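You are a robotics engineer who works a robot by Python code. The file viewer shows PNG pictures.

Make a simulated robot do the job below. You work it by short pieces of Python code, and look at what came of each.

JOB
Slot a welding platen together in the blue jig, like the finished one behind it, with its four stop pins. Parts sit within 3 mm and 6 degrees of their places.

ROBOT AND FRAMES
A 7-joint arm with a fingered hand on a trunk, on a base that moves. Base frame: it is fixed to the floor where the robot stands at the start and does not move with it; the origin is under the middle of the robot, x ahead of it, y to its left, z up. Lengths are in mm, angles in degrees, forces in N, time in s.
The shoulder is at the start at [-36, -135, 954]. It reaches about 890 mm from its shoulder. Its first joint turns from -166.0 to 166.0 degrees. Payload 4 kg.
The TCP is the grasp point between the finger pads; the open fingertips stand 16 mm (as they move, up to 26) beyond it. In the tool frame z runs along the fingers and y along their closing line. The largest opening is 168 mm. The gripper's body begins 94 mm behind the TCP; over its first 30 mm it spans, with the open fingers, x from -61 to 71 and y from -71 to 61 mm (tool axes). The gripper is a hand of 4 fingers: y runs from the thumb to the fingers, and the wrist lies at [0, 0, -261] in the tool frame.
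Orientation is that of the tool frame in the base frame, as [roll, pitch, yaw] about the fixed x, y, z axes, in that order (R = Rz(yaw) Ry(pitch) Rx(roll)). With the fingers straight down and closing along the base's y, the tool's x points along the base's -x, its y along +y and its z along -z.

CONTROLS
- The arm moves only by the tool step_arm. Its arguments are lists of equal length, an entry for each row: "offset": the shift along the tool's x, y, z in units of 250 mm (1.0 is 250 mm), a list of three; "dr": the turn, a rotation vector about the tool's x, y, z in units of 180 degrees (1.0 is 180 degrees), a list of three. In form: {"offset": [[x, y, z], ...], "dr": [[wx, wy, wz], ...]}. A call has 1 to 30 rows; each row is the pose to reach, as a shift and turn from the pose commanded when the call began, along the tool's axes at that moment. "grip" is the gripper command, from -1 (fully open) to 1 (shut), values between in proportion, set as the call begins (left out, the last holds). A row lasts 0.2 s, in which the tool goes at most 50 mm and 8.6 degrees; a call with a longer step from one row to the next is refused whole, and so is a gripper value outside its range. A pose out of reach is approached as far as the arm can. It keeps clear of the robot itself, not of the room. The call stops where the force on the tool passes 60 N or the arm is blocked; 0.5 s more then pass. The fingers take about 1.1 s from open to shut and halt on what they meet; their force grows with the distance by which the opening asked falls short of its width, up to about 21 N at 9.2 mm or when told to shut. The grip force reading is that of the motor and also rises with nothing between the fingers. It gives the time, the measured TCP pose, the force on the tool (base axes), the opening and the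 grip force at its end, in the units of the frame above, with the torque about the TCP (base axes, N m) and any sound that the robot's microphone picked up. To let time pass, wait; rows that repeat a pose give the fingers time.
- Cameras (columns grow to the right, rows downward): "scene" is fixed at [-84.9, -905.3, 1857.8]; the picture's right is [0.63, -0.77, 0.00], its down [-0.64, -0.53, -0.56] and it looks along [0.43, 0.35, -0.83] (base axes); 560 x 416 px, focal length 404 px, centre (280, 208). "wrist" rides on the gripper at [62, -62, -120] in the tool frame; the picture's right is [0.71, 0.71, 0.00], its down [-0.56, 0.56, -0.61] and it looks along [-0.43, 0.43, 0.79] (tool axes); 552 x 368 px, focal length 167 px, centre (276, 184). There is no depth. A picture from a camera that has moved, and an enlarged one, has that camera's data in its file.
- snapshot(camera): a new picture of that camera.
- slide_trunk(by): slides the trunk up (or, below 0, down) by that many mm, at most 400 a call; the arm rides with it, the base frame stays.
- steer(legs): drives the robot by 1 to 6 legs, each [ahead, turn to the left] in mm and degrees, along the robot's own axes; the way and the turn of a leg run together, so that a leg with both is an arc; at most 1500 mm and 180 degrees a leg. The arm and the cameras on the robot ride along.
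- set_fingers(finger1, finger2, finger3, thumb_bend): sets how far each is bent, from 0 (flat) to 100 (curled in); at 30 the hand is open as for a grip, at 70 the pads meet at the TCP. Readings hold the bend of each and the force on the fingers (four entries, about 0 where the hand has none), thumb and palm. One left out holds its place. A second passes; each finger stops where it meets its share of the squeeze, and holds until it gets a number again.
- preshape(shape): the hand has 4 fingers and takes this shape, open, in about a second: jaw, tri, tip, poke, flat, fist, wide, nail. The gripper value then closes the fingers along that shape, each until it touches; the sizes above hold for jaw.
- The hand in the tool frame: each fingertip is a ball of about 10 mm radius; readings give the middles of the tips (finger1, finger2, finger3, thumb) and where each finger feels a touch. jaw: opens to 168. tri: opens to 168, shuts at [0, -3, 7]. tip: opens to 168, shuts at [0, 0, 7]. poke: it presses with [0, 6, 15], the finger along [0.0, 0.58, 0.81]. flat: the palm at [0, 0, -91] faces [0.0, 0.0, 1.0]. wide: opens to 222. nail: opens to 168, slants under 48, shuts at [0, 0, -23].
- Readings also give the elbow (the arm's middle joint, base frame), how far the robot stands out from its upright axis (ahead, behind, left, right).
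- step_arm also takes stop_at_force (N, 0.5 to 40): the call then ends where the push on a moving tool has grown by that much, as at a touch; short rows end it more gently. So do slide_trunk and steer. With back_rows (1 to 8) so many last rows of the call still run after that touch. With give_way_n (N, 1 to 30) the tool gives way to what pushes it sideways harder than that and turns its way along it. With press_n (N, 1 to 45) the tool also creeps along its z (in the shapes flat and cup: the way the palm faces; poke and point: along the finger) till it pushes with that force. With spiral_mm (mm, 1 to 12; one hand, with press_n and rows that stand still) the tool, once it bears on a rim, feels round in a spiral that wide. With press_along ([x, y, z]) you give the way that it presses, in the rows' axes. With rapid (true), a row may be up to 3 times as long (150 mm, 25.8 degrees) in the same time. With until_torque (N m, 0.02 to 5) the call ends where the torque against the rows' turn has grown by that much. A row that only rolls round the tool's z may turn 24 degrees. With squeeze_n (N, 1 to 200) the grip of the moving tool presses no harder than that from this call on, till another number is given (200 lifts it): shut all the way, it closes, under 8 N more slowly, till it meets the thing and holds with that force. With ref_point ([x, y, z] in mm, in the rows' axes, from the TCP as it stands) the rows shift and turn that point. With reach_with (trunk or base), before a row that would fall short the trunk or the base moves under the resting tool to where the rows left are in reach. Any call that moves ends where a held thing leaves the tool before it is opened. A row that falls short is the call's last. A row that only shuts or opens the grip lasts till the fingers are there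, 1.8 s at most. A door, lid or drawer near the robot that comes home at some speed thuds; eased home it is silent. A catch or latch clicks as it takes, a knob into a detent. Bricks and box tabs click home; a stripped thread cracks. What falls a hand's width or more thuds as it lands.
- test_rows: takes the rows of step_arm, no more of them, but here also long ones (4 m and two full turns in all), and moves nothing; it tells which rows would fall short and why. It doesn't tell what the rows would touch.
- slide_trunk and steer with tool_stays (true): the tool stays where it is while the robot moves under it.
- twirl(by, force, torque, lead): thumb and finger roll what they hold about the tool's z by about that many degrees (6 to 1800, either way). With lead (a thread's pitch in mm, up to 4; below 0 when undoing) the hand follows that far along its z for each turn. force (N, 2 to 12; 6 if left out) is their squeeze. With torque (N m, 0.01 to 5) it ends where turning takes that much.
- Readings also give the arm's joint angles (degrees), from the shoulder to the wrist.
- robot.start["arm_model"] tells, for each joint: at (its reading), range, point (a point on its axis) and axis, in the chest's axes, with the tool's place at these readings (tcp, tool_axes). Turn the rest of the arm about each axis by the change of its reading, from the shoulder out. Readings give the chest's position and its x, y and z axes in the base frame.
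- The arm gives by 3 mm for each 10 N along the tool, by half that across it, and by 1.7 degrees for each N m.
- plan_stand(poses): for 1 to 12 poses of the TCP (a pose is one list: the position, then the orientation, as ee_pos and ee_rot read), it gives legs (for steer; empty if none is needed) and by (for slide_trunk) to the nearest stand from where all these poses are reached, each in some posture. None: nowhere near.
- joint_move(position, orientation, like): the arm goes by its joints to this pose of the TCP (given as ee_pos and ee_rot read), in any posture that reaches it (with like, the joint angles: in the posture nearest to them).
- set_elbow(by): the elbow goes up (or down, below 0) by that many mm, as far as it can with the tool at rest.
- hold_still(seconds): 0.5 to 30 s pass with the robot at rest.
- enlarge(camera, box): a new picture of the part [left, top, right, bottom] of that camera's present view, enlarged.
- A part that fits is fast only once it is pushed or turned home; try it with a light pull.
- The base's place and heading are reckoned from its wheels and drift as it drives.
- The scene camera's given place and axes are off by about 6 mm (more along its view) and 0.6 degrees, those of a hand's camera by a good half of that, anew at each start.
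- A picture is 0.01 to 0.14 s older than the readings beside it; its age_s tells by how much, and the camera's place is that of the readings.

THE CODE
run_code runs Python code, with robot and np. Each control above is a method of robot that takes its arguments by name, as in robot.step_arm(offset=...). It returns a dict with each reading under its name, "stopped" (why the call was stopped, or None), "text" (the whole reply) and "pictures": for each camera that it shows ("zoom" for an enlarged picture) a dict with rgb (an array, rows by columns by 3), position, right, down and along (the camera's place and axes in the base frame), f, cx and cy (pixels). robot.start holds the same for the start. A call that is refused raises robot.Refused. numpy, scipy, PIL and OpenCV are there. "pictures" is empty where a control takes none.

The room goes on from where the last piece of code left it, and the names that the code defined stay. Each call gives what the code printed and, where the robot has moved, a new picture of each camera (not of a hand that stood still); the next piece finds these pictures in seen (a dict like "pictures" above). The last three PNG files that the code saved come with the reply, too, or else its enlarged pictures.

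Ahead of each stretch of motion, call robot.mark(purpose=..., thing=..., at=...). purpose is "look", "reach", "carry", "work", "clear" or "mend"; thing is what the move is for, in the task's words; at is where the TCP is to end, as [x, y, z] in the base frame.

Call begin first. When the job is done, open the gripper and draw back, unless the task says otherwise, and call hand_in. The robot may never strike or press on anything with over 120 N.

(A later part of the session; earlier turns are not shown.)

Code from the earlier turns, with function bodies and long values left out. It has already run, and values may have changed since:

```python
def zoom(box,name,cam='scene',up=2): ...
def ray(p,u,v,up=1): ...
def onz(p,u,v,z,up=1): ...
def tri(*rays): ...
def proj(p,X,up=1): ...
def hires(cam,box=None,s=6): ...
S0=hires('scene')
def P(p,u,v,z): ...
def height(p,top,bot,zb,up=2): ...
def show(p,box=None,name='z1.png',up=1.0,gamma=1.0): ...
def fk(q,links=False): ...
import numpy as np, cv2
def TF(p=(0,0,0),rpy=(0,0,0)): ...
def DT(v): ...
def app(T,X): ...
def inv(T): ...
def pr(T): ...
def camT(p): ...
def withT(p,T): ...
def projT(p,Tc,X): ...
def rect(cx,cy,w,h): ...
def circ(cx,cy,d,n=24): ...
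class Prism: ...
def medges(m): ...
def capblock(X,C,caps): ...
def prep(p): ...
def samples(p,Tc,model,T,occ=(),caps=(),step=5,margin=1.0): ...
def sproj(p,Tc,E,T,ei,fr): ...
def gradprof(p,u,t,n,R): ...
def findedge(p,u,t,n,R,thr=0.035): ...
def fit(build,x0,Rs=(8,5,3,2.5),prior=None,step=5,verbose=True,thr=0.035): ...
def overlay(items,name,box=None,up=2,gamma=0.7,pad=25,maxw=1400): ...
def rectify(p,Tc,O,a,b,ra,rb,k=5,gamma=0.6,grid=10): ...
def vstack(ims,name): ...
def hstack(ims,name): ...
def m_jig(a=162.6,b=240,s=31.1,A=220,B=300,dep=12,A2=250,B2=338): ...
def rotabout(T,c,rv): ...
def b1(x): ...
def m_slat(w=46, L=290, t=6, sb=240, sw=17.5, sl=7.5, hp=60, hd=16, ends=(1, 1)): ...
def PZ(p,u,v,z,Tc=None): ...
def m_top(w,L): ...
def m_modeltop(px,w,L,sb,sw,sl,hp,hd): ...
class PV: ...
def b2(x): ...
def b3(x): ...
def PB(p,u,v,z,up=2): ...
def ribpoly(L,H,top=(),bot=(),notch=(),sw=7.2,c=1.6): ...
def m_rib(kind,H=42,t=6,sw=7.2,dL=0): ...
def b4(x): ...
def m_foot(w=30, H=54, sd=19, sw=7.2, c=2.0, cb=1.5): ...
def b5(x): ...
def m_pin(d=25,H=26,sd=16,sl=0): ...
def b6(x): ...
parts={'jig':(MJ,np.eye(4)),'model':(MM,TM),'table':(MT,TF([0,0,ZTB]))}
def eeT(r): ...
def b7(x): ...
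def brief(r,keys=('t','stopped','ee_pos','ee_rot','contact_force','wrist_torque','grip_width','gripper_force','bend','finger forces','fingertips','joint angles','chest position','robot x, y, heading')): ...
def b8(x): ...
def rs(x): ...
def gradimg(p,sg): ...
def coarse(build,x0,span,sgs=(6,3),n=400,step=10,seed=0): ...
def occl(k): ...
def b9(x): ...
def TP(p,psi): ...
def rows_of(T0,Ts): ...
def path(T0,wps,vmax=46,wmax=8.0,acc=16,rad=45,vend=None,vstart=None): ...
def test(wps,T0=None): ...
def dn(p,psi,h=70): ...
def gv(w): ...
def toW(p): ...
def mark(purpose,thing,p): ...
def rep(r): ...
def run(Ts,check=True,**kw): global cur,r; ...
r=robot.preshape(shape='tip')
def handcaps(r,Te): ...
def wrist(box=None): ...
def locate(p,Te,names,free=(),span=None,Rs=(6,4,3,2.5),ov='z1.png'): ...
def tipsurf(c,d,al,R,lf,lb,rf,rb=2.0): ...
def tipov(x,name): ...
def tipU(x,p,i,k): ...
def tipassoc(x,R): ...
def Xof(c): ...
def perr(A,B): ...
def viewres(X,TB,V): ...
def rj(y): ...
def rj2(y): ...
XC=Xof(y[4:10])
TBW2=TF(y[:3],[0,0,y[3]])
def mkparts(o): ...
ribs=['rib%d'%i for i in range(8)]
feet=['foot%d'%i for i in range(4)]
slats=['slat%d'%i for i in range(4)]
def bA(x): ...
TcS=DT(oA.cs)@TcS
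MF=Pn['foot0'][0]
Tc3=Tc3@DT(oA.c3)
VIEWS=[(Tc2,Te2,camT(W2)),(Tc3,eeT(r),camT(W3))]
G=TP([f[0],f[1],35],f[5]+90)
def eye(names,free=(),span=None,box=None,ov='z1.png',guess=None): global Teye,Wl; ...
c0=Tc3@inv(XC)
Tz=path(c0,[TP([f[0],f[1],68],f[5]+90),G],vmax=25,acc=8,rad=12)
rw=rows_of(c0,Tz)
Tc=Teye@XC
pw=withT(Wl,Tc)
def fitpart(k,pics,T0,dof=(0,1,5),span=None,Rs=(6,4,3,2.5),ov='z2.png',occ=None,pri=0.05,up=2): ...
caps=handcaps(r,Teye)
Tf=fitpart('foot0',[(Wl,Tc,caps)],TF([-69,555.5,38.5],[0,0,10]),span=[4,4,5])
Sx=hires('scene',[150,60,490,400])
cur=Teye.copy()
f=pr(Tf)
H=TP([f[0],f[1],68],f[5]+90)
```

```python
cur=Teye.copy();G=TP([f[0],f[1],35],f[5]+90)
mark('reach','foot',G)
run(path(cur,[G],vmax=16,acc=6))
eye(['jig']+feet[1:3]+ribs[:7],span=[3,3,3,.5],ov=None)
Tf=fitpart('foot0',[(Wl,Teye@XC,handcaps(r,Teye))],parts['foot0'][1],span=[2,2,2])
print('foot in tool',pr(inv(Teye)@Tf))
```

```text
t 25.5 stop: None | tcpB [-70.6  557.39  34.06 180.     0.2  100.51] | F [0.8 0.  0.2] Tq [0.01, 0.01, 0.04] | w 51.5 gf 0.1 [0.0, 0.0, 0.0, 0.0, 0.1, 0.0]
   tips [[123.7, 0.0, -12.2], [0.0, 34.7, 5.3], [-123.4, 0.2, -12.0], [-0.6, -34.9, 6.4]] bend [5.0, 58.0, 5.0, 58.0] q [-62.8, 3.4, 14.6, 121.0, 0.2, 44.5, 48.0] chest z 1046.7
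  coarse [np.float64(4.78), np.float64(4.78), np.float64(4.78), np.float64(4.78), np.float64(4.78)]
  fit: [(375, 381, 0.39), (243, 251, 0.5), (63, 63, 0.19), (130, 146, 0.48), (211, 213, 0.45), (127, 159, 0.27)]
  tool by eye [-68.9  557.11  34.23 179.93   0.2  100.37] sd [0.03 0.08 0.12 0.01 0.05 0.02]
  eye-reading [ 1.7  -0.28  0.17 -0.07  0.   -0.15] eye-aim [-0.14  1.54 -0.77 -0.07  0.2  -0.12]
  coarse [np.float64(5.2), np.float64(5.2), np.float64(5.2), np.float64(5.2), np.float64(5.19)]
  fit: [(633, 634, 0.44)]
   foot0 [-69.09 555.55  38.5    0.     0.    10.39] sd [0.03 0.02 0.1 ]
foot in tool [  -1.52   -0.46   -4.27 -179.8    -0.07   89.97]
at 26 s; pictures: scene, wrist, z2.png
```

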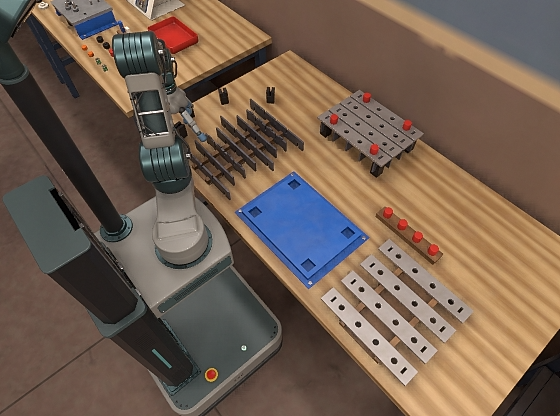

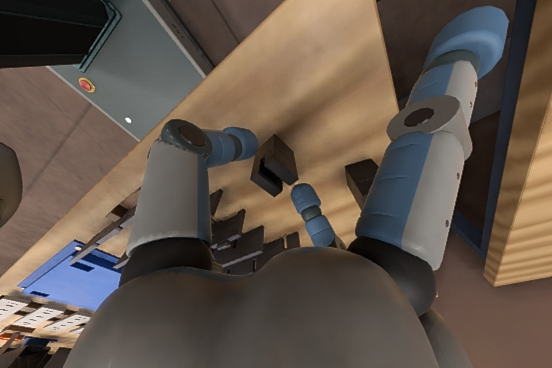

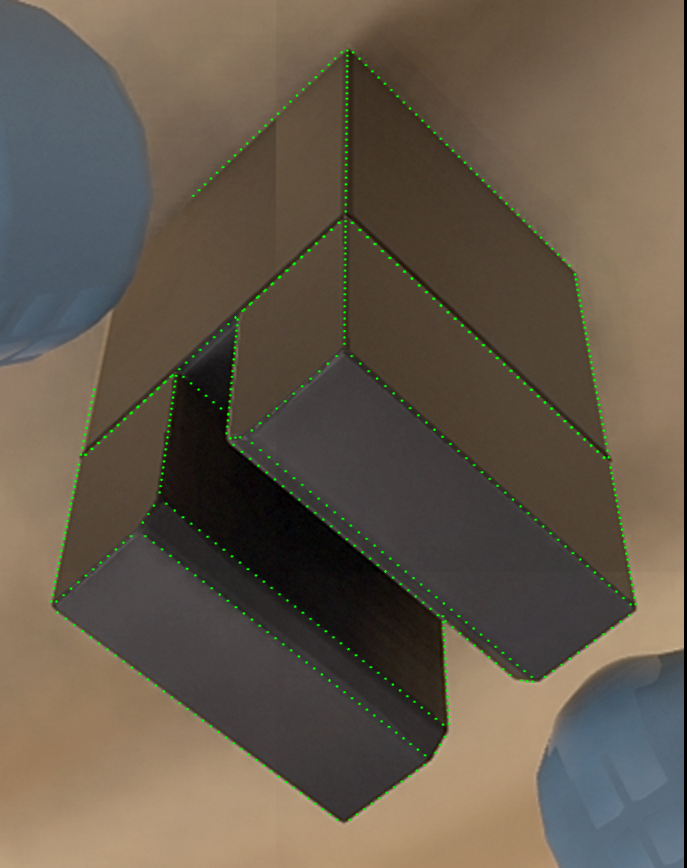

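```python
parts['foot0']=(MF,Tf);cur=Teye.copy();G=Teye@TF([-1.2,-0.3,0])
run([G,G,G],grip=1.0,squeeze_n=15);print(r['text'])
eye(['jig']+feet[1:3]+ribs[:7],span=[3,3,3,.5],ov=None)
Tf=fitpart('foot0',[(Wl,Teye@XC,handcaps(r,Teye))],parts['foot0'][1],dof=range(6),span=[2,2,1,3,3,3])
print('foot in tool',pr(inv(Teye)@Tf))
```

```text
t 26.6 stop: None | tcpB [ -70.59  555.06   34.96 -180.      0.1   100.51] | F [-0.  -0.3 -0.1] Tq [-0.01, -0.01, -0.02] | w 30.4 gf 0.1 [0.1, 0.3, 0.0, 0.0, 0.0, 0.0]
   tips [[123.7, 0.0, -12.2], [0.0, 25.5, 6.9], [-123.4, 0.2, -12.0], [0.0, -23.9, 5.6]] bend [5.0, 63.0, 5.0, 63.0] q [-62.7, 3.5, 14.2, 121.6, 0.1, 44.3, 47.9] chest z 1046.7
t: 26.6
ee_pos: [463.8, 24.8, 853.9]
ee_rot: [-180.0, 0.1, 90.4]
contact_force: [-0.1, -0.3, -0.1]
mean force: [-0.14, -0.07, 0.12]
wrist_torque: [-0.01, -0.01, -0.02]
grip_width: 30.4
gripper_force: 0.1
shape: tip
bend: [5.0, 63.0, 5.0, 63.0]
finger forces: [0.1, 0.3, 0.0, 0.0, 0.0, 0.0]
fingertips: [[123.7, 0.0, -12.2], [0.0, 25.5, 6.9], [-123.4, 0.2, -12.0], [0.0, -23.9, 5.6]]
touch: [-, [-0.4, 15.9, 6.9], -, -]
joint angles: [-62.7, 3.5, 14.2, 121.6, 0.1, 44.3, 47.9]
elbow: [313.0, -141.2, 1294.5]
joints allow a turn about the tool's z of: [130.0, -230.0]
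trunk travel left (down, up): [-533.0, 57.0]
robot x, y, heading: [85.6, -336.0, -10.8]
stands out: [377.0, 261.0, 563.0, 267.0]
chest position: [86.4, -335.2, 1046.7]
chest axes: [[0.982, -0.1891, 0.0], [0.1891, 0.982, -0.0002], [0.0, 0.0002, 1.0]]
stops so far: 2
  coarse [np.float64(4.94), np.float64(4.94), np.float64(4.94), np.float64(4.94), np.float64(4.94)]
  fit: [(385, 403, 0.39), (229, 231, 0.48), (168, 168, 0.17), (112, 119, 0.41), (210, 210, 0.44), (105, 122, 0.29)]
  tool by eye [-69.41 554.87  33.8  179.91   0.16 100.36] sd [0.03 0.07 0.11 0.01 0.04 0.02]
  eye-reading [ 1.18 -0.18 -1.16 -0.09  0.06 -0.16] eye-aim [-0.43 -1.01 -0.43 -0.01 -0.04 -0.01]
  coarse [np.float64(5.11), np.float64(5.11), np.float64(5.11), np.float64(5.11), np.float64(5.11)]
  fit: [(525, 525, 0.42)]
   foot0 [-69.1  555.56  38.47  -0.03  -0.17  10.45] sd [0.1  0.09 0.18 0.09 0.12 0.13]
foot in tool [   0.6     0.43   -4.67 -179.87    0.08   89.91]
at 27 s; pictures: scene, wrist, z2.png
```

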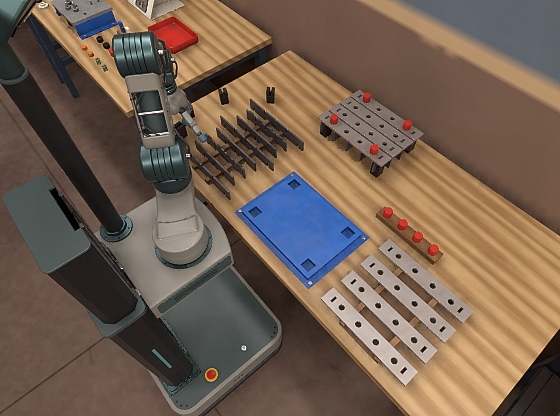

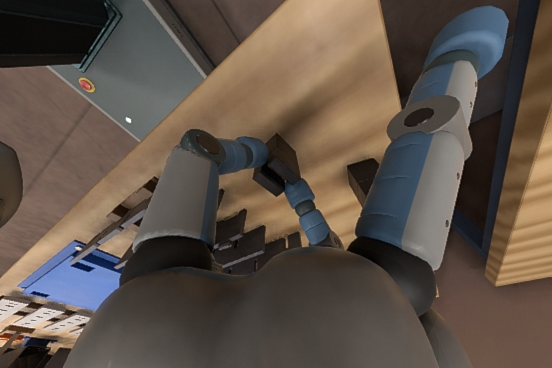

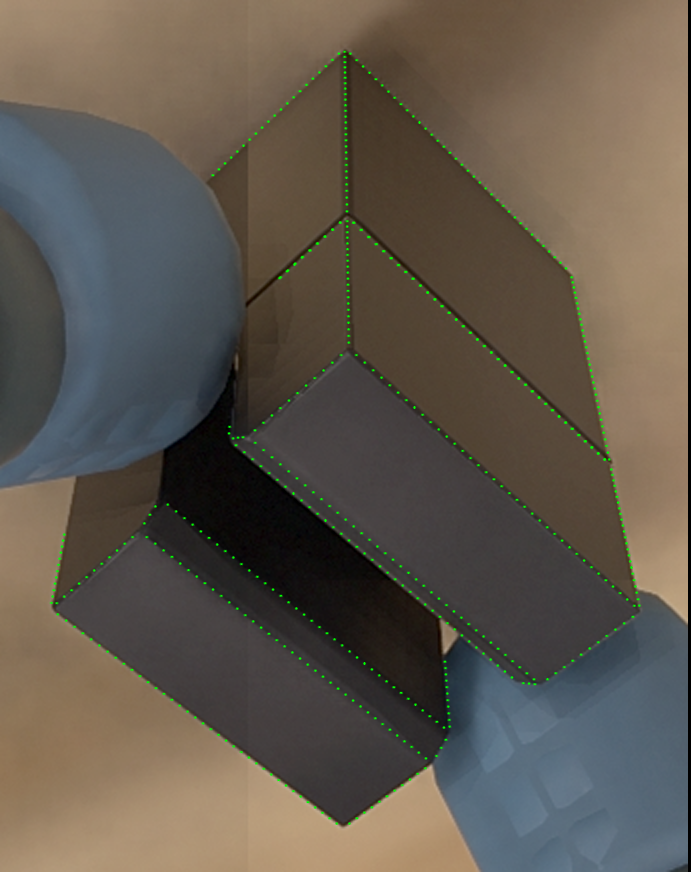

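```python
def shut(sq=15):
    global r
    r=robot.step_arm(offset=[[0,0,0]],dr=[[0,0,0]],grip=1.0,squeeze_n=sq);rep(r);print('   touch',r.get('touch'));return r
shut()
```

```text
t 28.1 stop: None | tcpB [-71.44 556.43  35.76 179.9    0.1  100.51] | F [ 0.1  0.  -0.5] Tq [-0.02, -0.02, 0.06] | w 27.8 gf 15.3 [0.0, 12.8, 0.1, 0.0, 12.7, 0.1]
   tips [[107.1, 0.0, 2.0], [-0.7, 21.7, 6.1], [-106.4, 0.2, 1.1], [0.5, -21.0, 4.9]] bend [19.0, 64.0, 19.0, 64.0] q [-62.9, 3.4, 14.2, 121.5, 0.2, 44.3, 48.0] chest z 1046.6
   touch [None, [-0.5, 15.8, 6.4], None, [0.1, -13.7, 5.2]]
at 28 s; pictures: scene, wrist
```

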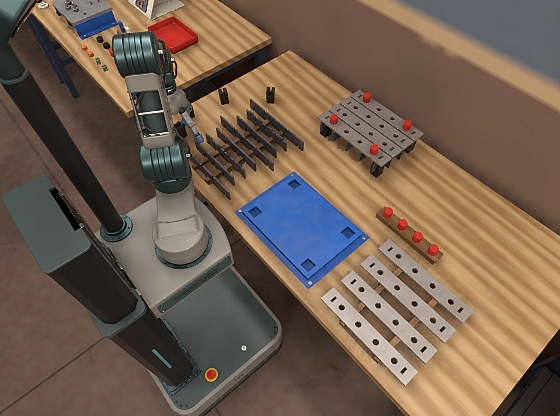

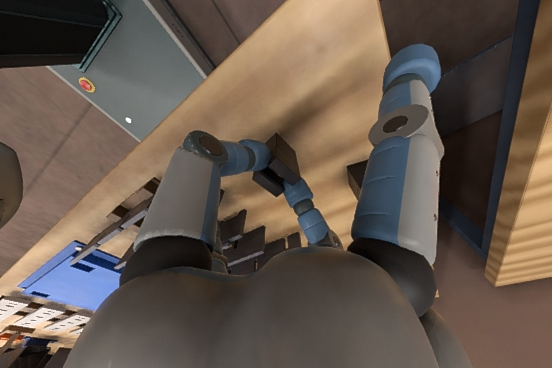

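```python
HELD=inv(Teye)@Tf
cur=Teye.copy();p0=cur[:3,3]
H=TP([-81,120,58],90)
mark('carry','foot',H)
run(path(cur,[TP([p0[0],p0[1],118],100.4),TP([-72,135,112],90),H],vmax=46,acc=14,rad=[30,45]))
Wl=wrist();Tg=TBW2@eeT(r)
Teye=locate(Wl,Tg,['jig']+ribs[:6]+slats,free=[(MF,Tg@HELD)],span=[4,4,4,.7]);VIEWS.append((Teye@XC,eeT(r),camT(Wl)))
Sl=hires('scene',[215,150,330,260])
Tf=fitpart('foot0',[(Wl,Teye@XC,handcaps(r,Teye)),(Sl,TcS,handcaps(r,Teye))],Teye@HELD,dof=range(6),span=[2,2,1.5,3,3,3],occ=[])
print('foot in tool',pr(inv(Teye)@Tf),'bottom',app(Tf,[0,0,-54.5]))
```

```text
t 31.8 stop: None | tcpB [ -79.36  120.67   56.86 -179.9    -0.4    90.51] | F [ 0.1 -0.5 -4.2] Tq [-0.01, 0.0, 0.01] | w 27.7 gf 15.1 [0.1, 13.7, 0.0, 0.0, 13.0, 0.0]
   tips [[97.1, 0.1, 4.9], [0.4, 20.9, 5.7], [-97.9, -0.3, 4.9], [0.5, -21.0, 4.9]] bend [27.0, 65.0, 26.0, 64.0] q [-67.3, 110.4, -5.6, 140.4, -0.4, 45.6, -44.1] chest z 1047.2
  coarse [np.float64(4.71), np.float64(4.71), np.float64(4.71), np.float64(4.71), np.float64(4.71)]
  fit: [(481, 495, 0.72), (207, 213, 0.56), (160, 201, 0.34), (324, 469, 0.6), (226, 258, 0.54), (253, 259, 0.52), (126, 131, 0.44)]
  tool by eye [ -79.45  121.07   57.07 -179.9    -0.42   90.32] sd [0.05 0.03 0.08 0.01 0.02 0.03]
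  coarse [np.float64(4.74), np.float64(4.74), np.float64(4.74), np.float64(4.74), np.float64(4.74)]
  fit: [(499, 501, 0.43), (156, 177, 0.49)]
   foot0 [-79.04 121.7   62.66   0.77   0.94   0.37] sd [0.07 0.06 0.12 0.09 0.13 0.13]
foot in tool [   0.67    0.4    -5.58 -179.66   -0.85   89.95] bottom [-79.94 122.42   8.17]
at 32 s; pictures: scene, wrist, z1.png, z2.png
```

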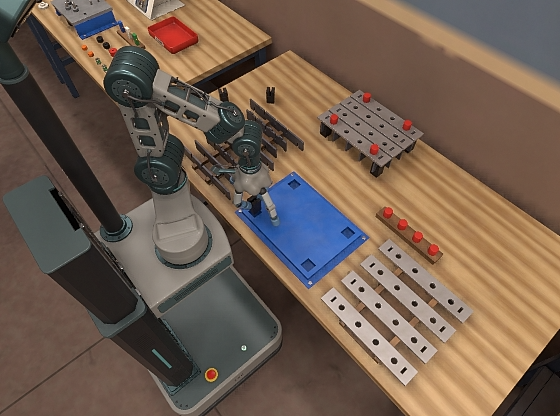

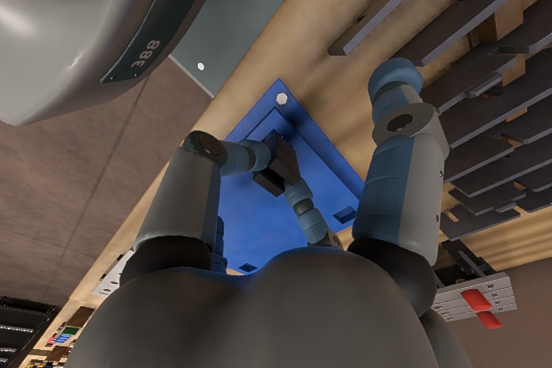

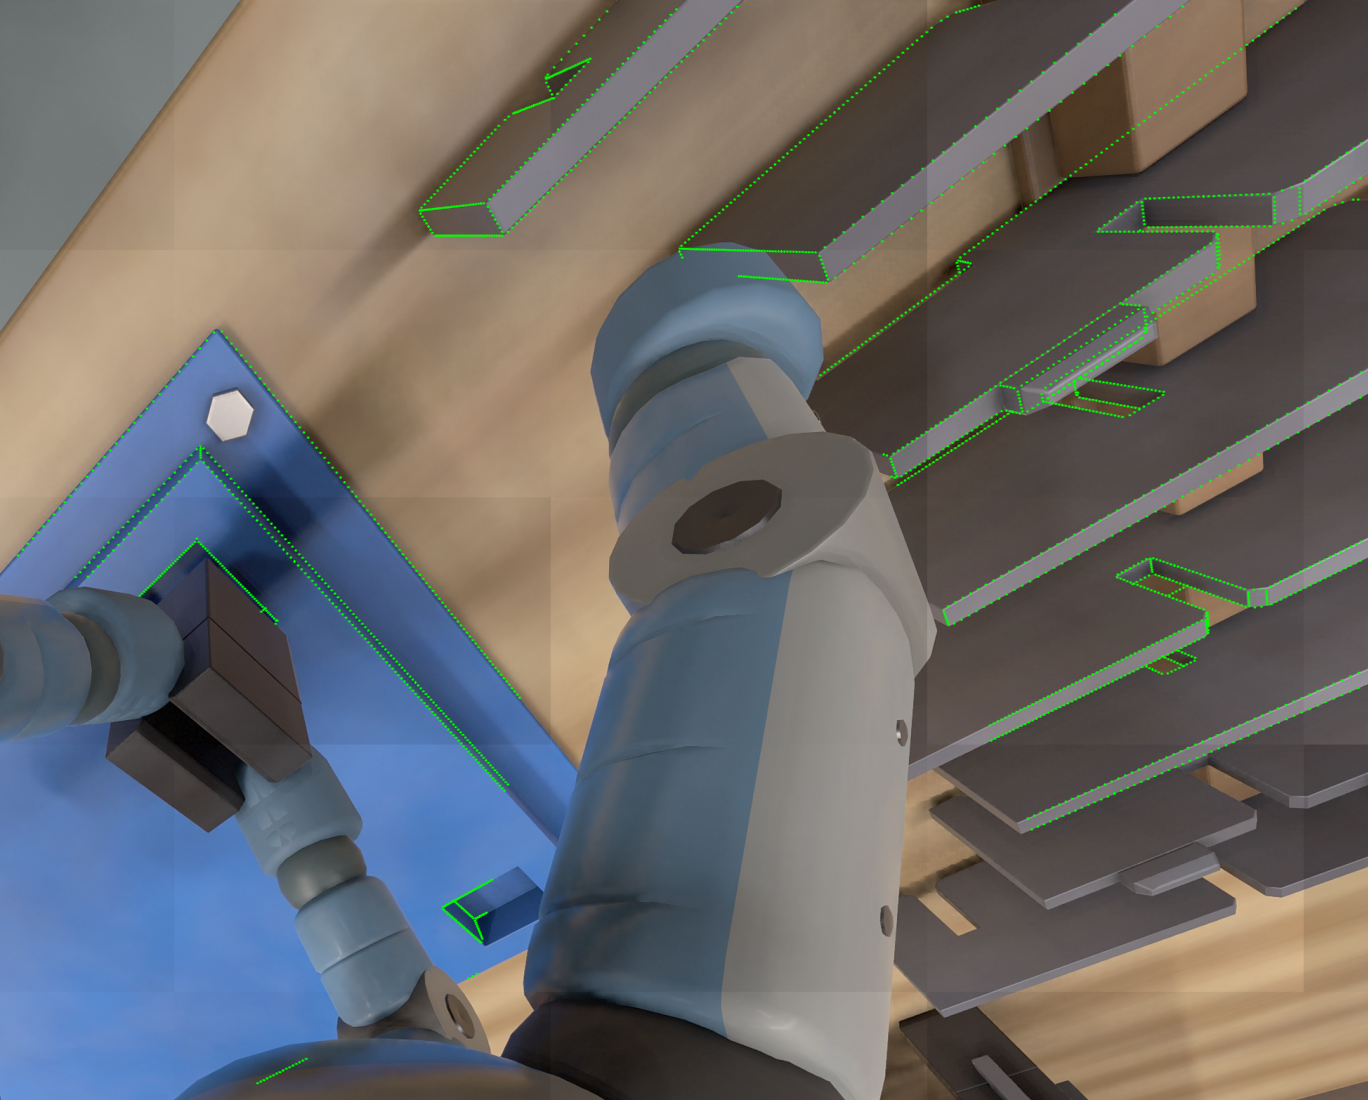

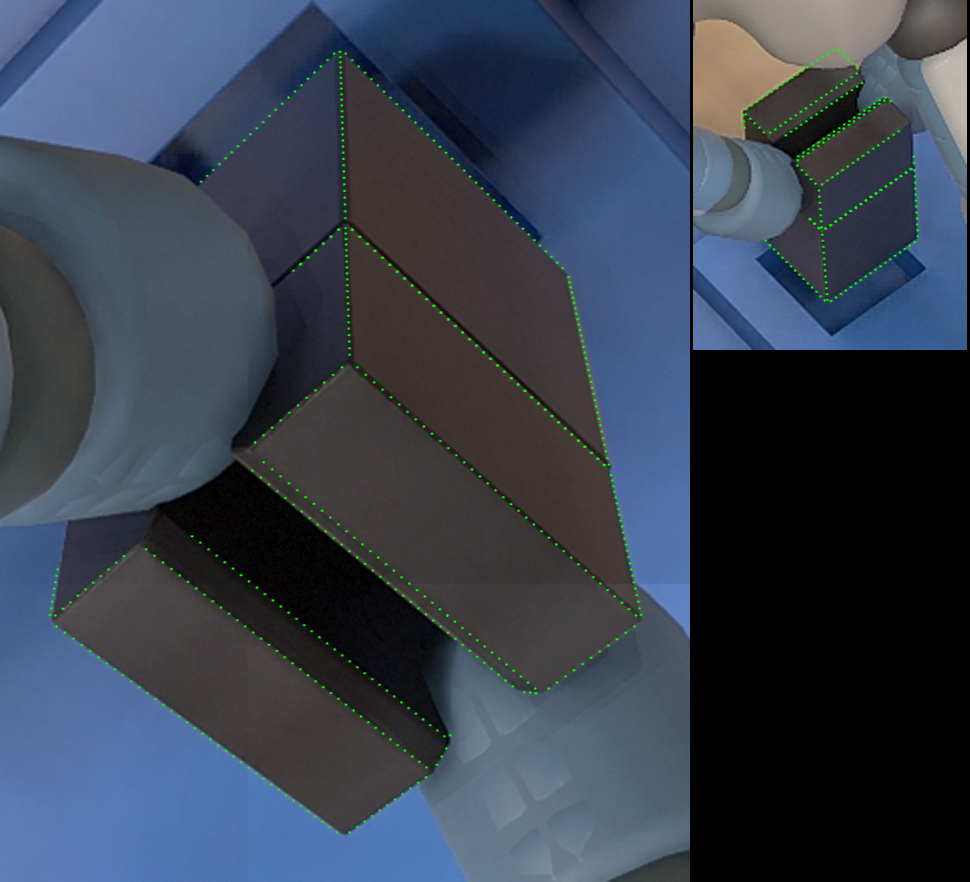

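```python
HELD=inv(Teye)@Tf;cur=Teye.copy()
def tool_for(Tpart): return Tpart@inv(HELD)
def footT(u,v,dz=0,yaw=0): return TF([u,v,-13.8+54.5+dz],[0,0,yaw])
G=tool_for(footT(-81,120,-1.5))
mark('carry','foot',G)
Ts=[tool_for(footT(-81,120,dz)) for dz in(19,16,12,8,4,1,-1.5)]
run(Ts,stop_at_force=12);print(r['text'].split('\n')[-3:])
Wl=wrist();Tg=TBW2@eeT(r)
Teye=locate(Wl,Tg,['jig']+ribs[:6],free=[(MF,Tg@HELD)],span=[3,3,3,.5],ov=None)
Sl=hires('scene',[215,150,330,260])
Tf=fitpart('foot0',[(Wl,Teye@XC,handcaps(r,Teye)),(Sl,TcS,handcaps(r,Teye))],Teye@HELD,dof=range(6),span=[2,2,1.5,3,3,3],occ=[parts['jig']])
print('foot in tool',pr(inv(Teye)@Tf),'bottom',app(Tf,[0,0,-54.5]))
```

```text
t 33.6 stop: None | tcpB [-83.38 119.85  37.16 179.3    0.9   89.91] | F [-0.4  3.6  5.1] Tq [0.01, 0.02, -0.02] | w 27.5 gf 14.4 [0.1, 15.6, 0.0, 0.1, 14.9, 0.1]
   tips [[97.1, 0.1, 4.9], [0.4, 20.9, 5.7], [-97.9, -0.3, 4.9], [0.5, -21.0, 4.9]] bend [27.0, 65.0, 26.0, 64.0] q [-72.0, 114.0, -0.6, 140.4, 0.2, 39.2, -43.0] chest z 1048.8
['chest position: [86.9, -334.8, 1048.8]', 'chest axes: [[0.982, -0.189, 0.0001], [0.189, 0.982, -0.0004], [0.0, 0.0004, 1.0]]', 'stops so far: 2']
  coarse [np.float64(4.66), np.float64(4.66), np.float64(4.66), np.float64(4.66), np.float64(4.66)]
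  fit: [(358, 359, 0.69), (201, 214, 0.39), (194, 208, 0.57), (288, 405, 0.55), (206, 213, 0.5), (234, 238, 0.63), (129, 135, 0.38)]
  tool by eye [-81.69 118.34  36.77 179.29   0.99  89.88] sd [0.03 0.03 0.08 0.01 0.02 0.03]
  coarse [np.float64(4.79), np.float64(4.79), np.float64(4.79), np.float64(4.79), np.float64(4.79)]
  fit: [(433, 438, 0.29), (134, 141, 0.4)]
   foot0 [-81.36 118.9   42.51   1.34  -0.12   0.23] sd [0.07 0.06 0.12 0.14 0.21 0.14]
foot in tool [   0.46    0.4    -5.74 -177.66   -0.59   89.65] bottom [-81.26 120.18 -11.98]
at 34 s; pictures: scene, wrist, z2.png
```

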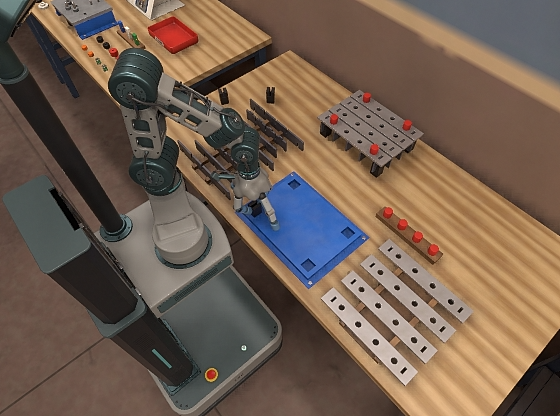

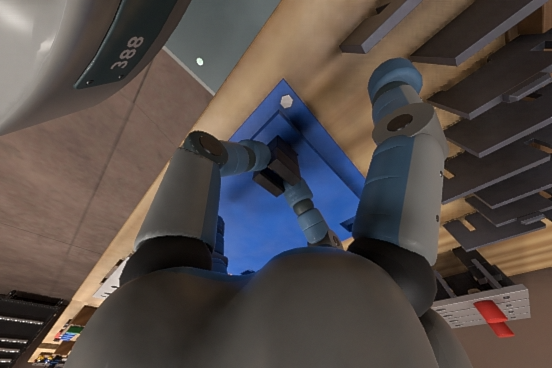

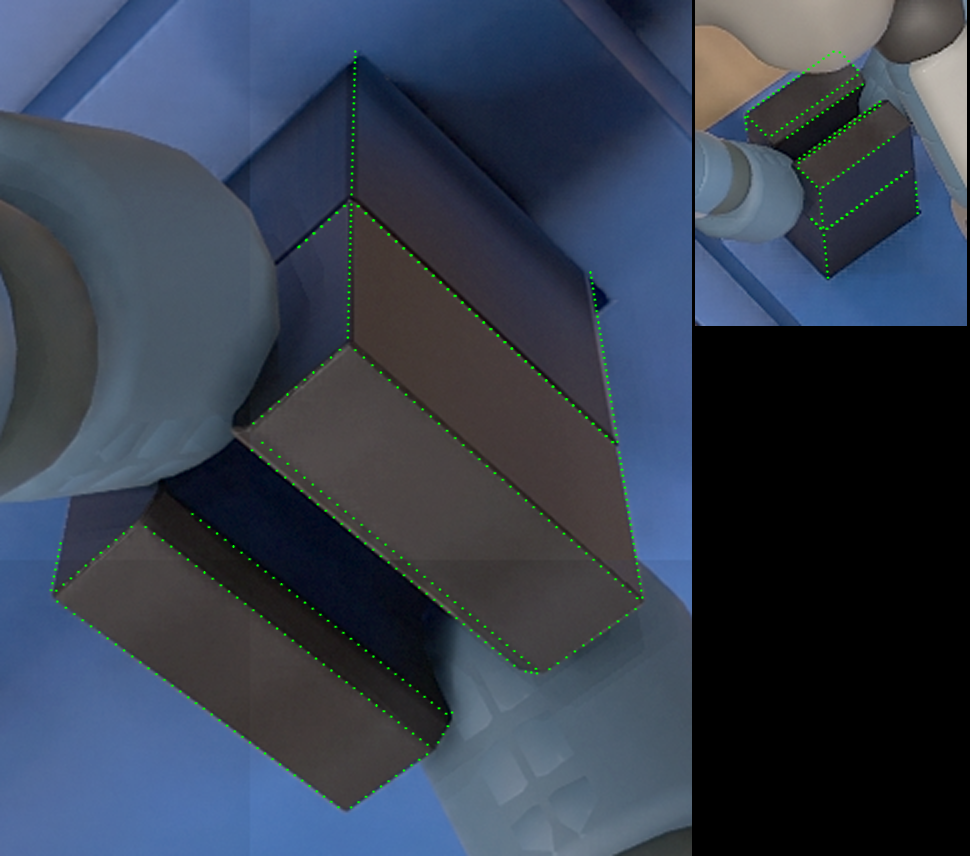

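```python
def opn(w):
    global r
    r=robot.step_arm(offset=[[0,0,0]],dr=[[0,0,0]],grip=gv(w));rep(r);return r
parts['foot0']=(MF,footT(-81,120));cur=Teye.copy();p0=cur[:3,3]
mark('clear','foot',[p0[0],p0[1],85]);opn(50)
f=pr(parts['foot1'][1]);H=TP([f[0],f[1],68],f[5]+90)
mark('reach','foot',H)
run(path(cur,[TP([p0[0],p0[1],92],90),TP([f[0]-3,f[1]-15,88],f[5]+90),H],vmax=46,acc=14,rad=[25,30]))
eye(['jig','foot1','foot2','foot3']+ribs[:7],span=[4,4,4,.7])
Sl=hires('scene',[225,165,375,295])
T=fitpart('foot0',[(Sl,TcS,[])],parts['foot0'][1],dof=(0,1,2,5),occ=[parts['jig']],up=4)
```

```text
t 36.4 stop: None | tcpB [-83.15 120.3   37.46 179.4    0.9   89.81] | F [ 0.2 -0.7 -0.4] Tq [0.01, -0.02, 0.0] | w 50.2 gf 0.0 [0.0, 0.0, 0.0, 0.0, 0.0, 0.0]
   tips [[123.4, -0.3, -12.4], [0.1, 33.7, 6.4], [-123.8, 0.0, -12.2], [0.2, -35.0, 7.4]] bend [5.0, 58.0, 5.0, 58.0] q [-72.0, 113.8, -0.7, 140.5, 0.3, 39.1, -42.8] chest z 1048.7
t 40.0 stop: None | tcpB [  11.64  623.66   67.46 -179.8    -0.3    76.21] | F [ 0.5  0.2 -0.6] Tq [0.01, 0.03, 0.01] | w 50.2 gf 0.2 [0.0, 0.1, 0.0, 0.0, 0.0, 0.0]
   tips [[123.4, -0.3, -12.4], [0.1, 33.7, 6.4], [-123.8, 0.0, -12.2], [0.2, -35.0, 7.4]] bend [5.0, 58.0, 5.0, 58.0] q [-88.9, 43.3, 36.5, 79.2, -0.5, 64.1, 58.9] chest z 1049.3
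  coarse [np.float64(4.34), np.float64(4.34), np.float64(4.34), np.float64(4.34), np.float64(4.34)]
  fit: [(478, 479, 0.52), (312, 312, 0.24), (95, 95, 0.16), (296, 311, 0.23), (129, 149, 0.39), (53, 83, 0.58)]
  tool by eye [  12.64  623.38   66.77 -179.93   -0.23   76.15] sd [0.05 0.05 0.11 0.01 0.04 0.03]
  eye-reading [ 1.   -0.28 -0.69 -0.13  0.07 -0.06] eye-aim [ 1.66 -0.4  -1.23  0.07 -0.23 -0.24]
  fit: [(180, 200, 0.27)]
   foot0 [-80.93 119.67  42.13   0.     0.    -0.07] sd [2.68 4.09 7.11 0.68]
at 40 s; pictures: scene, wrist, z1.png, z2.png
```

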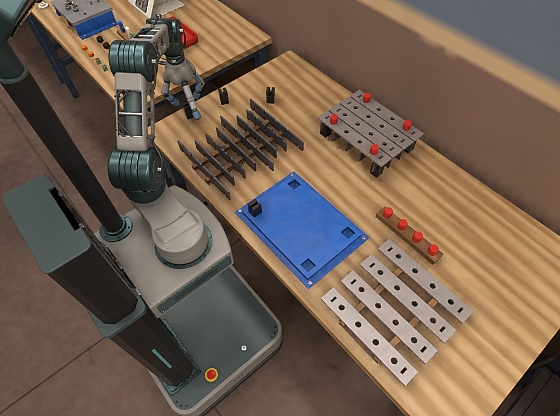

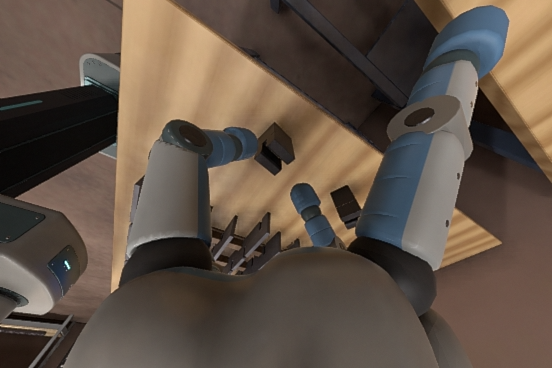

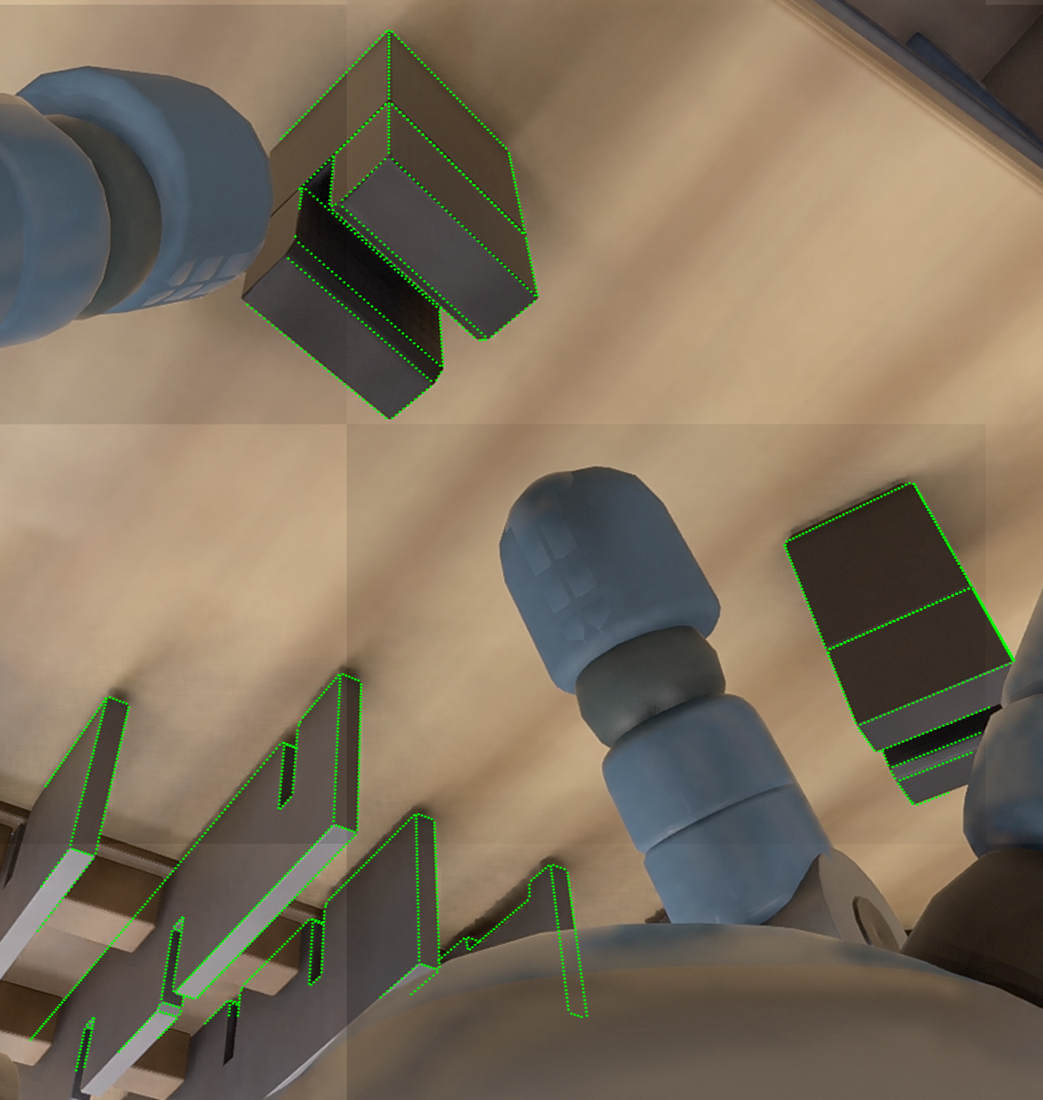

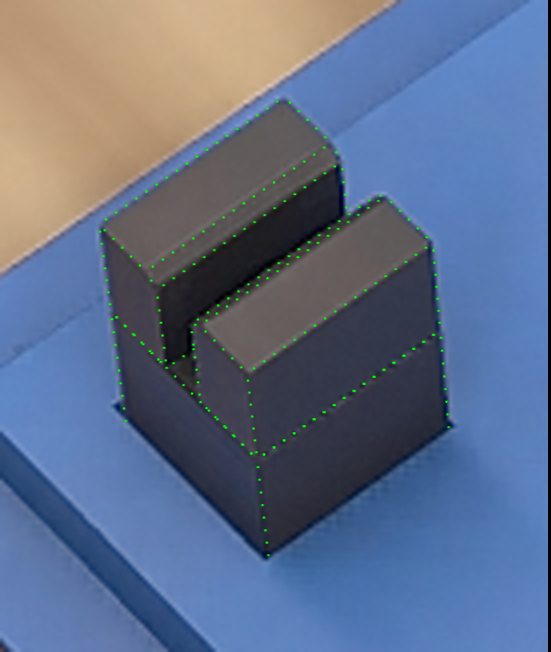

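```python
MF=m_foot(29.8,56,19.9,6.9,2.0,3)
for k in feet: parts[k]=(MF,parts[k][1])
def footT(u,v,dz=0,yaw=0): return TF([u,v,42.1+dz],[0,0,yaw])
parts['foot0']=(MF,footT(-81,120))
def grab_foot(k,names):
    global cur,HELD,Tf
    Tf=fitpart(k,[(Wl,Teye@XC,handcaps(r,Teye))],parts[k][1],span=[2,2,2],ov=None);parts[k]=(MF,Tf)
    f=pr(Tf);psi=f[5]+90;psi+=180*round((pr(Teye)[5]-psi)/180)
    cur=Teye.copy();G=TP([f[0],f[1],35.3],psi);mark('reach','foot',G)
    run(path(cur,[G],vmax=18,acc=7))
    eye(names,span=[3,3,3,.5],ov=None)
    Tf=fitpart(k,[(Wl,Teye@XC,handcaps(r,Teye))],parts[k][1],span=[2,2,2],Rs=(5,3,2.5))
    HELD=inv(Teye)@Tf;print('foot in tool',pr(HELD),'moved',np.linalg.norm(Tf[:3,3]-f[:3]))
grab_foot('foot1',['foot2','foot3']+ribs[:7]+['foot1'])
```

```text
coarse [np.float64(5.08), np.float64(5.08), np.float64(5.08), np.float64(5.08), np.float64(5.08)]
  fit: [(564, 565, 0.44)]
   foot1 [ 10.94 623.7   38.5    0.     0.   -13.49] sd [0.04 0.02 0.13]
t 41.1 stop: None | tcpB [   8.07  622.62   34.86 -179.8    -0.1    76.81] | F [ 0.7 -0.9  0.3] Tq [0.02, 0.0, 0.0] | w 50.2 gf 0.0 [0.1, 0.0, 0.0, 0.0, 0.0, 0.0]
   tips [[123.4, -0.3, -12.4], [0.1, 33.7, 6.4], [-123.8, 0.0, -12.2], [0.2, -35.0, 7.4]] bend [5.0, 58.0, 5.0, 58.0] q [-89.3, 43.5, 39.0, 81.6, -0.4, 59.3, 58.5] chest z 1049.3
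  coarse [np.float64(4.7), np.float64(4.7), np.float64(4.7), np.float64(4.7), np.float64(4.7)]
  fit: [(121, 121, 0.86), (8, 9, 0.12), (92, 92, 0.36), (163, 178, 0.25), (41, 51, 0.7), (5, 25, 1.03), (580, 587, 0.37)]
  tool by eye [   9.58  622.97   36.14 -179.63    0.02   76.73] sd [0.05 0.05 0.12 0.02 0.04 0.04]
  eye-reading [ 1.51  0.36  1.28  0.17  0.12 -0.08] eye-aim [-1.36 -0.72  0.84  0.37  0.02  0.22]
  coarse [np.float64(5.21), np.float64(5.21), np.float64(5.21), np.float64(5.21), np.float64(5.21)]
  fit: [(636, 641, 0.39)]
   foot1 [ 10.96 623.69  38.5    0.     0.   -13.35] sd [0.03 0.02 0.1 ]
foot in tool [   1.01    1.16   -2.36 -179.98    0.37   90.08] moved 0.021053334692388643
at 41 s; pictures: scene, wrist, z2.png
```

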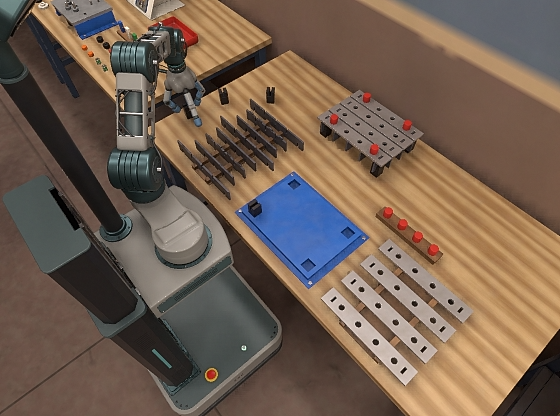

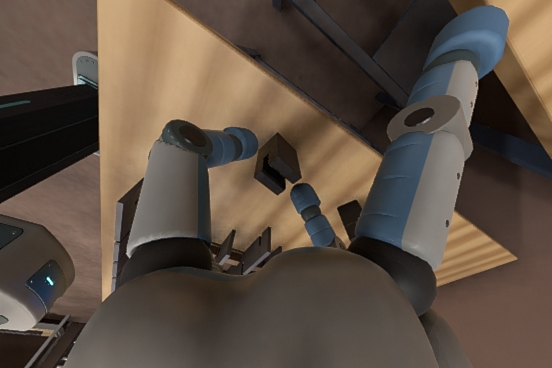

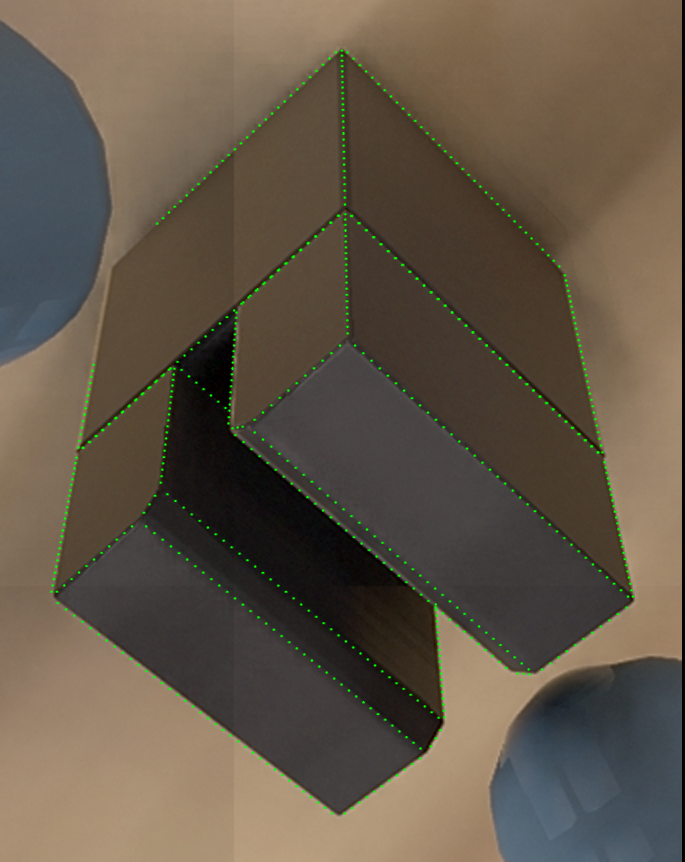

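```python
def blend(k=0.4):
    global cur
    cur=cur@DT(perr(cur,Teye)*k)
SB=[215,140,385,300]
def held_look(k,names,dof=range(6),span=(2,2,1.5,3,3,3),sbox=None,occ=None,ov1=None):
    global Wl,Sl,Teye,Tf,HELD
    Wl=wrist();Tg=TBW2@eeT(r);m=parts[k][0];parts[k]=(m,TF([0,0,-999]))
    Teye=locate(Wl,Tg,names,free=[(m,Tg@HELD)],span=[4,4,4,.7],ov=ov1);VIEWS.append((Teye@XC,eeT(r),camT(Wl)))
    print('  eye-reading',(pr(Teye)-pr(Tg)+180)%360-180,'eye-aim',(pr(Teye)-pr(cur)+180)%360-180)
    u=projT(S0,TcS,app(Teye@HELD,medges(m).reshape(-1,3)))/6
    Sl=hires('scene',[*(u.min(0)-8),*(u.max(0)+8)]);caps=handcaps(r,Teye);parts[k]=(m,Teye@HELD)
    Tf=fitpart(k,[(Wl,Teye@XC,caps),(Sl,TcS,caps)],Teye@HELD,dof=dof,span=span,occ=occ)
    parts[k]=(m,Tf);HELD=inv(Teye)@Tf;print('  in tool',pr(HELD))
def carry_foot(k,u,v,via=()):
    global cur
    blend(0.5);shut(15);p0=cur[:3,3];psi=pr(cur)[5];H=TP([u,v,60],90);mark('carry','foot',H)
    d=np.array([p0[0]-u,p0[1]-v]);d/=np.linalg.norm(d)
    run(path(cur,[TP([p0[0],p0[1],120],psi)]+list(via)+[TP([u+d[0]*12,v+d[1]*12,116],90),H],vmax=46,acc=14,rad=[30]+[120]*len(via)+[45]))
carry_foot('foot1',-81,-120,via=[TP([-10,130,122],85)])
held_look('foot1',['jig','foot0']+ribs[:6]+slats)
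print('bottom',app(Tf,[0,0,-56]))
```

```text
t 43.4 stop: None | tcpB [   8.05  624.44   34.76 -179.8    -0.1    76.81] | F [0.9 0.6 0.7] Tq [0.02, 0.0, 0.02] | w 26.5 gf 15.3 [0.0, 12.8, 0.0, 0.0, 12.7, 0.0]
   tips [[105.2, 0.2, 0.4], [0.3, 22.5, 5.6], [-105.1, -0.7, 1.9], [0.4, -18.7, 5.6]] bend [21.0, 64.0, 21.0, 65.0] q [-89.3, 43.4, 39.1, 81.5, -0.4, 59.4, 58.5] chest z 1049.3
   touch [None, [0.2, 17.1, 6.6], None, [-1.4, -12.8, 6.8]]
t 48.2 stop: None | tcpB [ -80.3  -119.53   61.46  179.8     0.     90.31] | F [ 0.5 -0.1 -3.7] Tq [0.0, 0.04, 0.02] | w 26.4 gf 15.2 [0.1, 13.5, 0.1, 0.0, 12.8, 0.0]
   tips [[99.3, 0.3, 5.4], [0.3, 22.5, 5.6], [-98.3, 0.0, 5.3], [0.4, -18.7, 5.6]] bend [25.0, 64.0, 25.0, 65.0] q [-37.3, 110.0, 18.3, 109.3, -0.2, 52.3, -73.5] chest z 1049.2
  coarse [np.float64(5.37), np.float64(5.37), np.float64(5.37), np.float64(5.37), np.float64(5.37)]
  fit: [(422, 427, 0.33), (190, 190, 0.12), (304, 304, 0.14), (29, 40, 0.76)]
  tool by eye [ -79.83 -119.43   59.85  179.78    0.02   90.1 ] sd [0.09 0.04 0.14 0.02 0.05 0.02]
  eye-reading [ 0.47  0.1  -1.6  -0.02  0.02 -0.21] eye-aim [ 1.17  0.57 -0.15 -0.22  0.02  0.1 ]
  coarse [np.float64(4.3), np.float64(4.3), np.float64(4.29), np.float64(4.29), np.float64(4.29)]
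  fit: [(462, 463, 0.23), (141, 174, 0.99)]
   foot1 [ -78.06 -118.78   62.78   -0.7    -0.41    0.06] sd [0.1  0.08 0.16 0.1  0.12 0.12]
  in tool [  0.64   1.77  -2.92 179.33   0.19  90.04]
bottom [ -77.66 -119.46    6.79]
at 48 s; pictures: scene, wrist, z2.png
```

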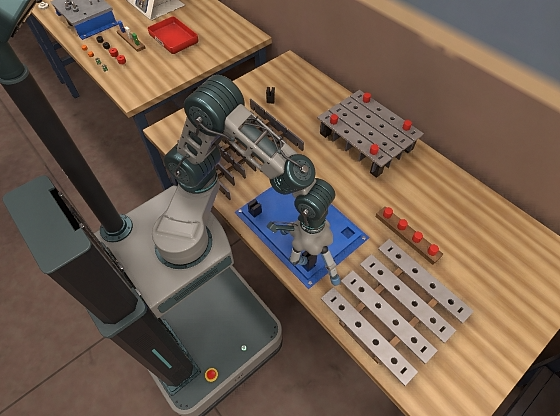

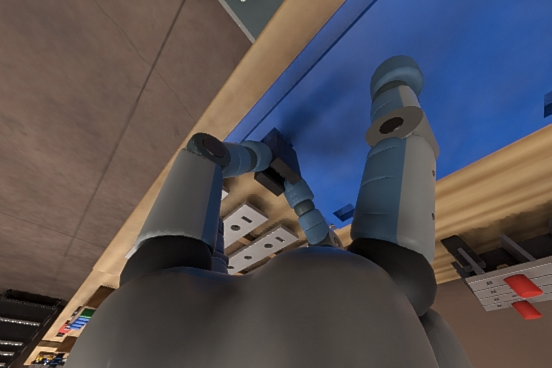

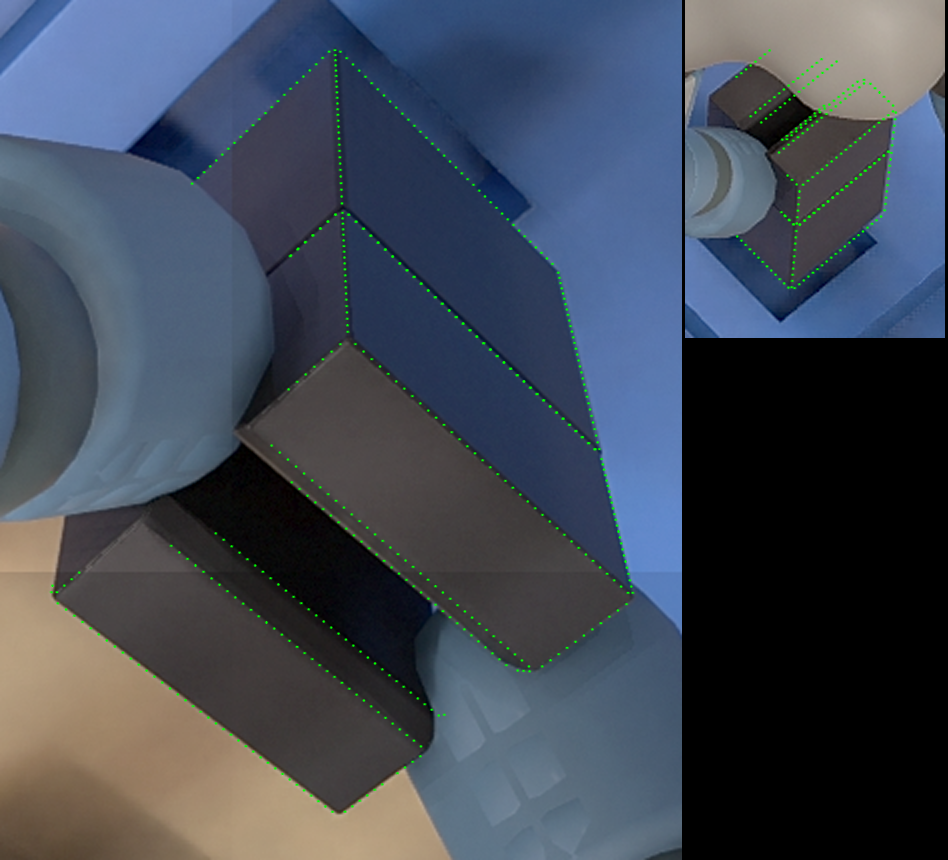

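```python
def seat_foot(k,u,v):
    blend(0.5);z0=Tf[2,3]-42.1
    G=tool_for(footT(u,v,-1.5));mark('carry','foot',G)
    run([tool_for(footT(u,v,dz)) for dz in(min(z0,18.5),15.5,12,8,4,1,-1.5)],stop_at_force=12)
    print('   foot top by reading',app(TBW2@eeT(r)@HELD,[0,0,0]))
seat_foot('foot1',-81,-120)
```

```text
t 50.4 stop: None | tcpB [ -81.4  -121.35   39.06  180.     -0.5    90.11] | F [-1.5 -1.1 -1.3] Tq [0.01, 0.06, 0.01] | w 26.4 gf 15.0 [0.0, 14.0, 0.1, 0.0, 14.7, 0.0]
   tips [[99.3, 0.3, 5.4], [-0.2, 22.0, 6.3], [-98.3, 0.0, 5.3], [0.4, -18.7, 5.6]] bend [25.0, 64.0, 25.0, 65.0] q [-39.1, 112.0, 22.3, 108.3, -0.4, 49.9, -73.5] chest z 1049.5
   foot top by reading [ -79.62 -120.73   41.99]
at 50 s; pictures: scene, wrist
```

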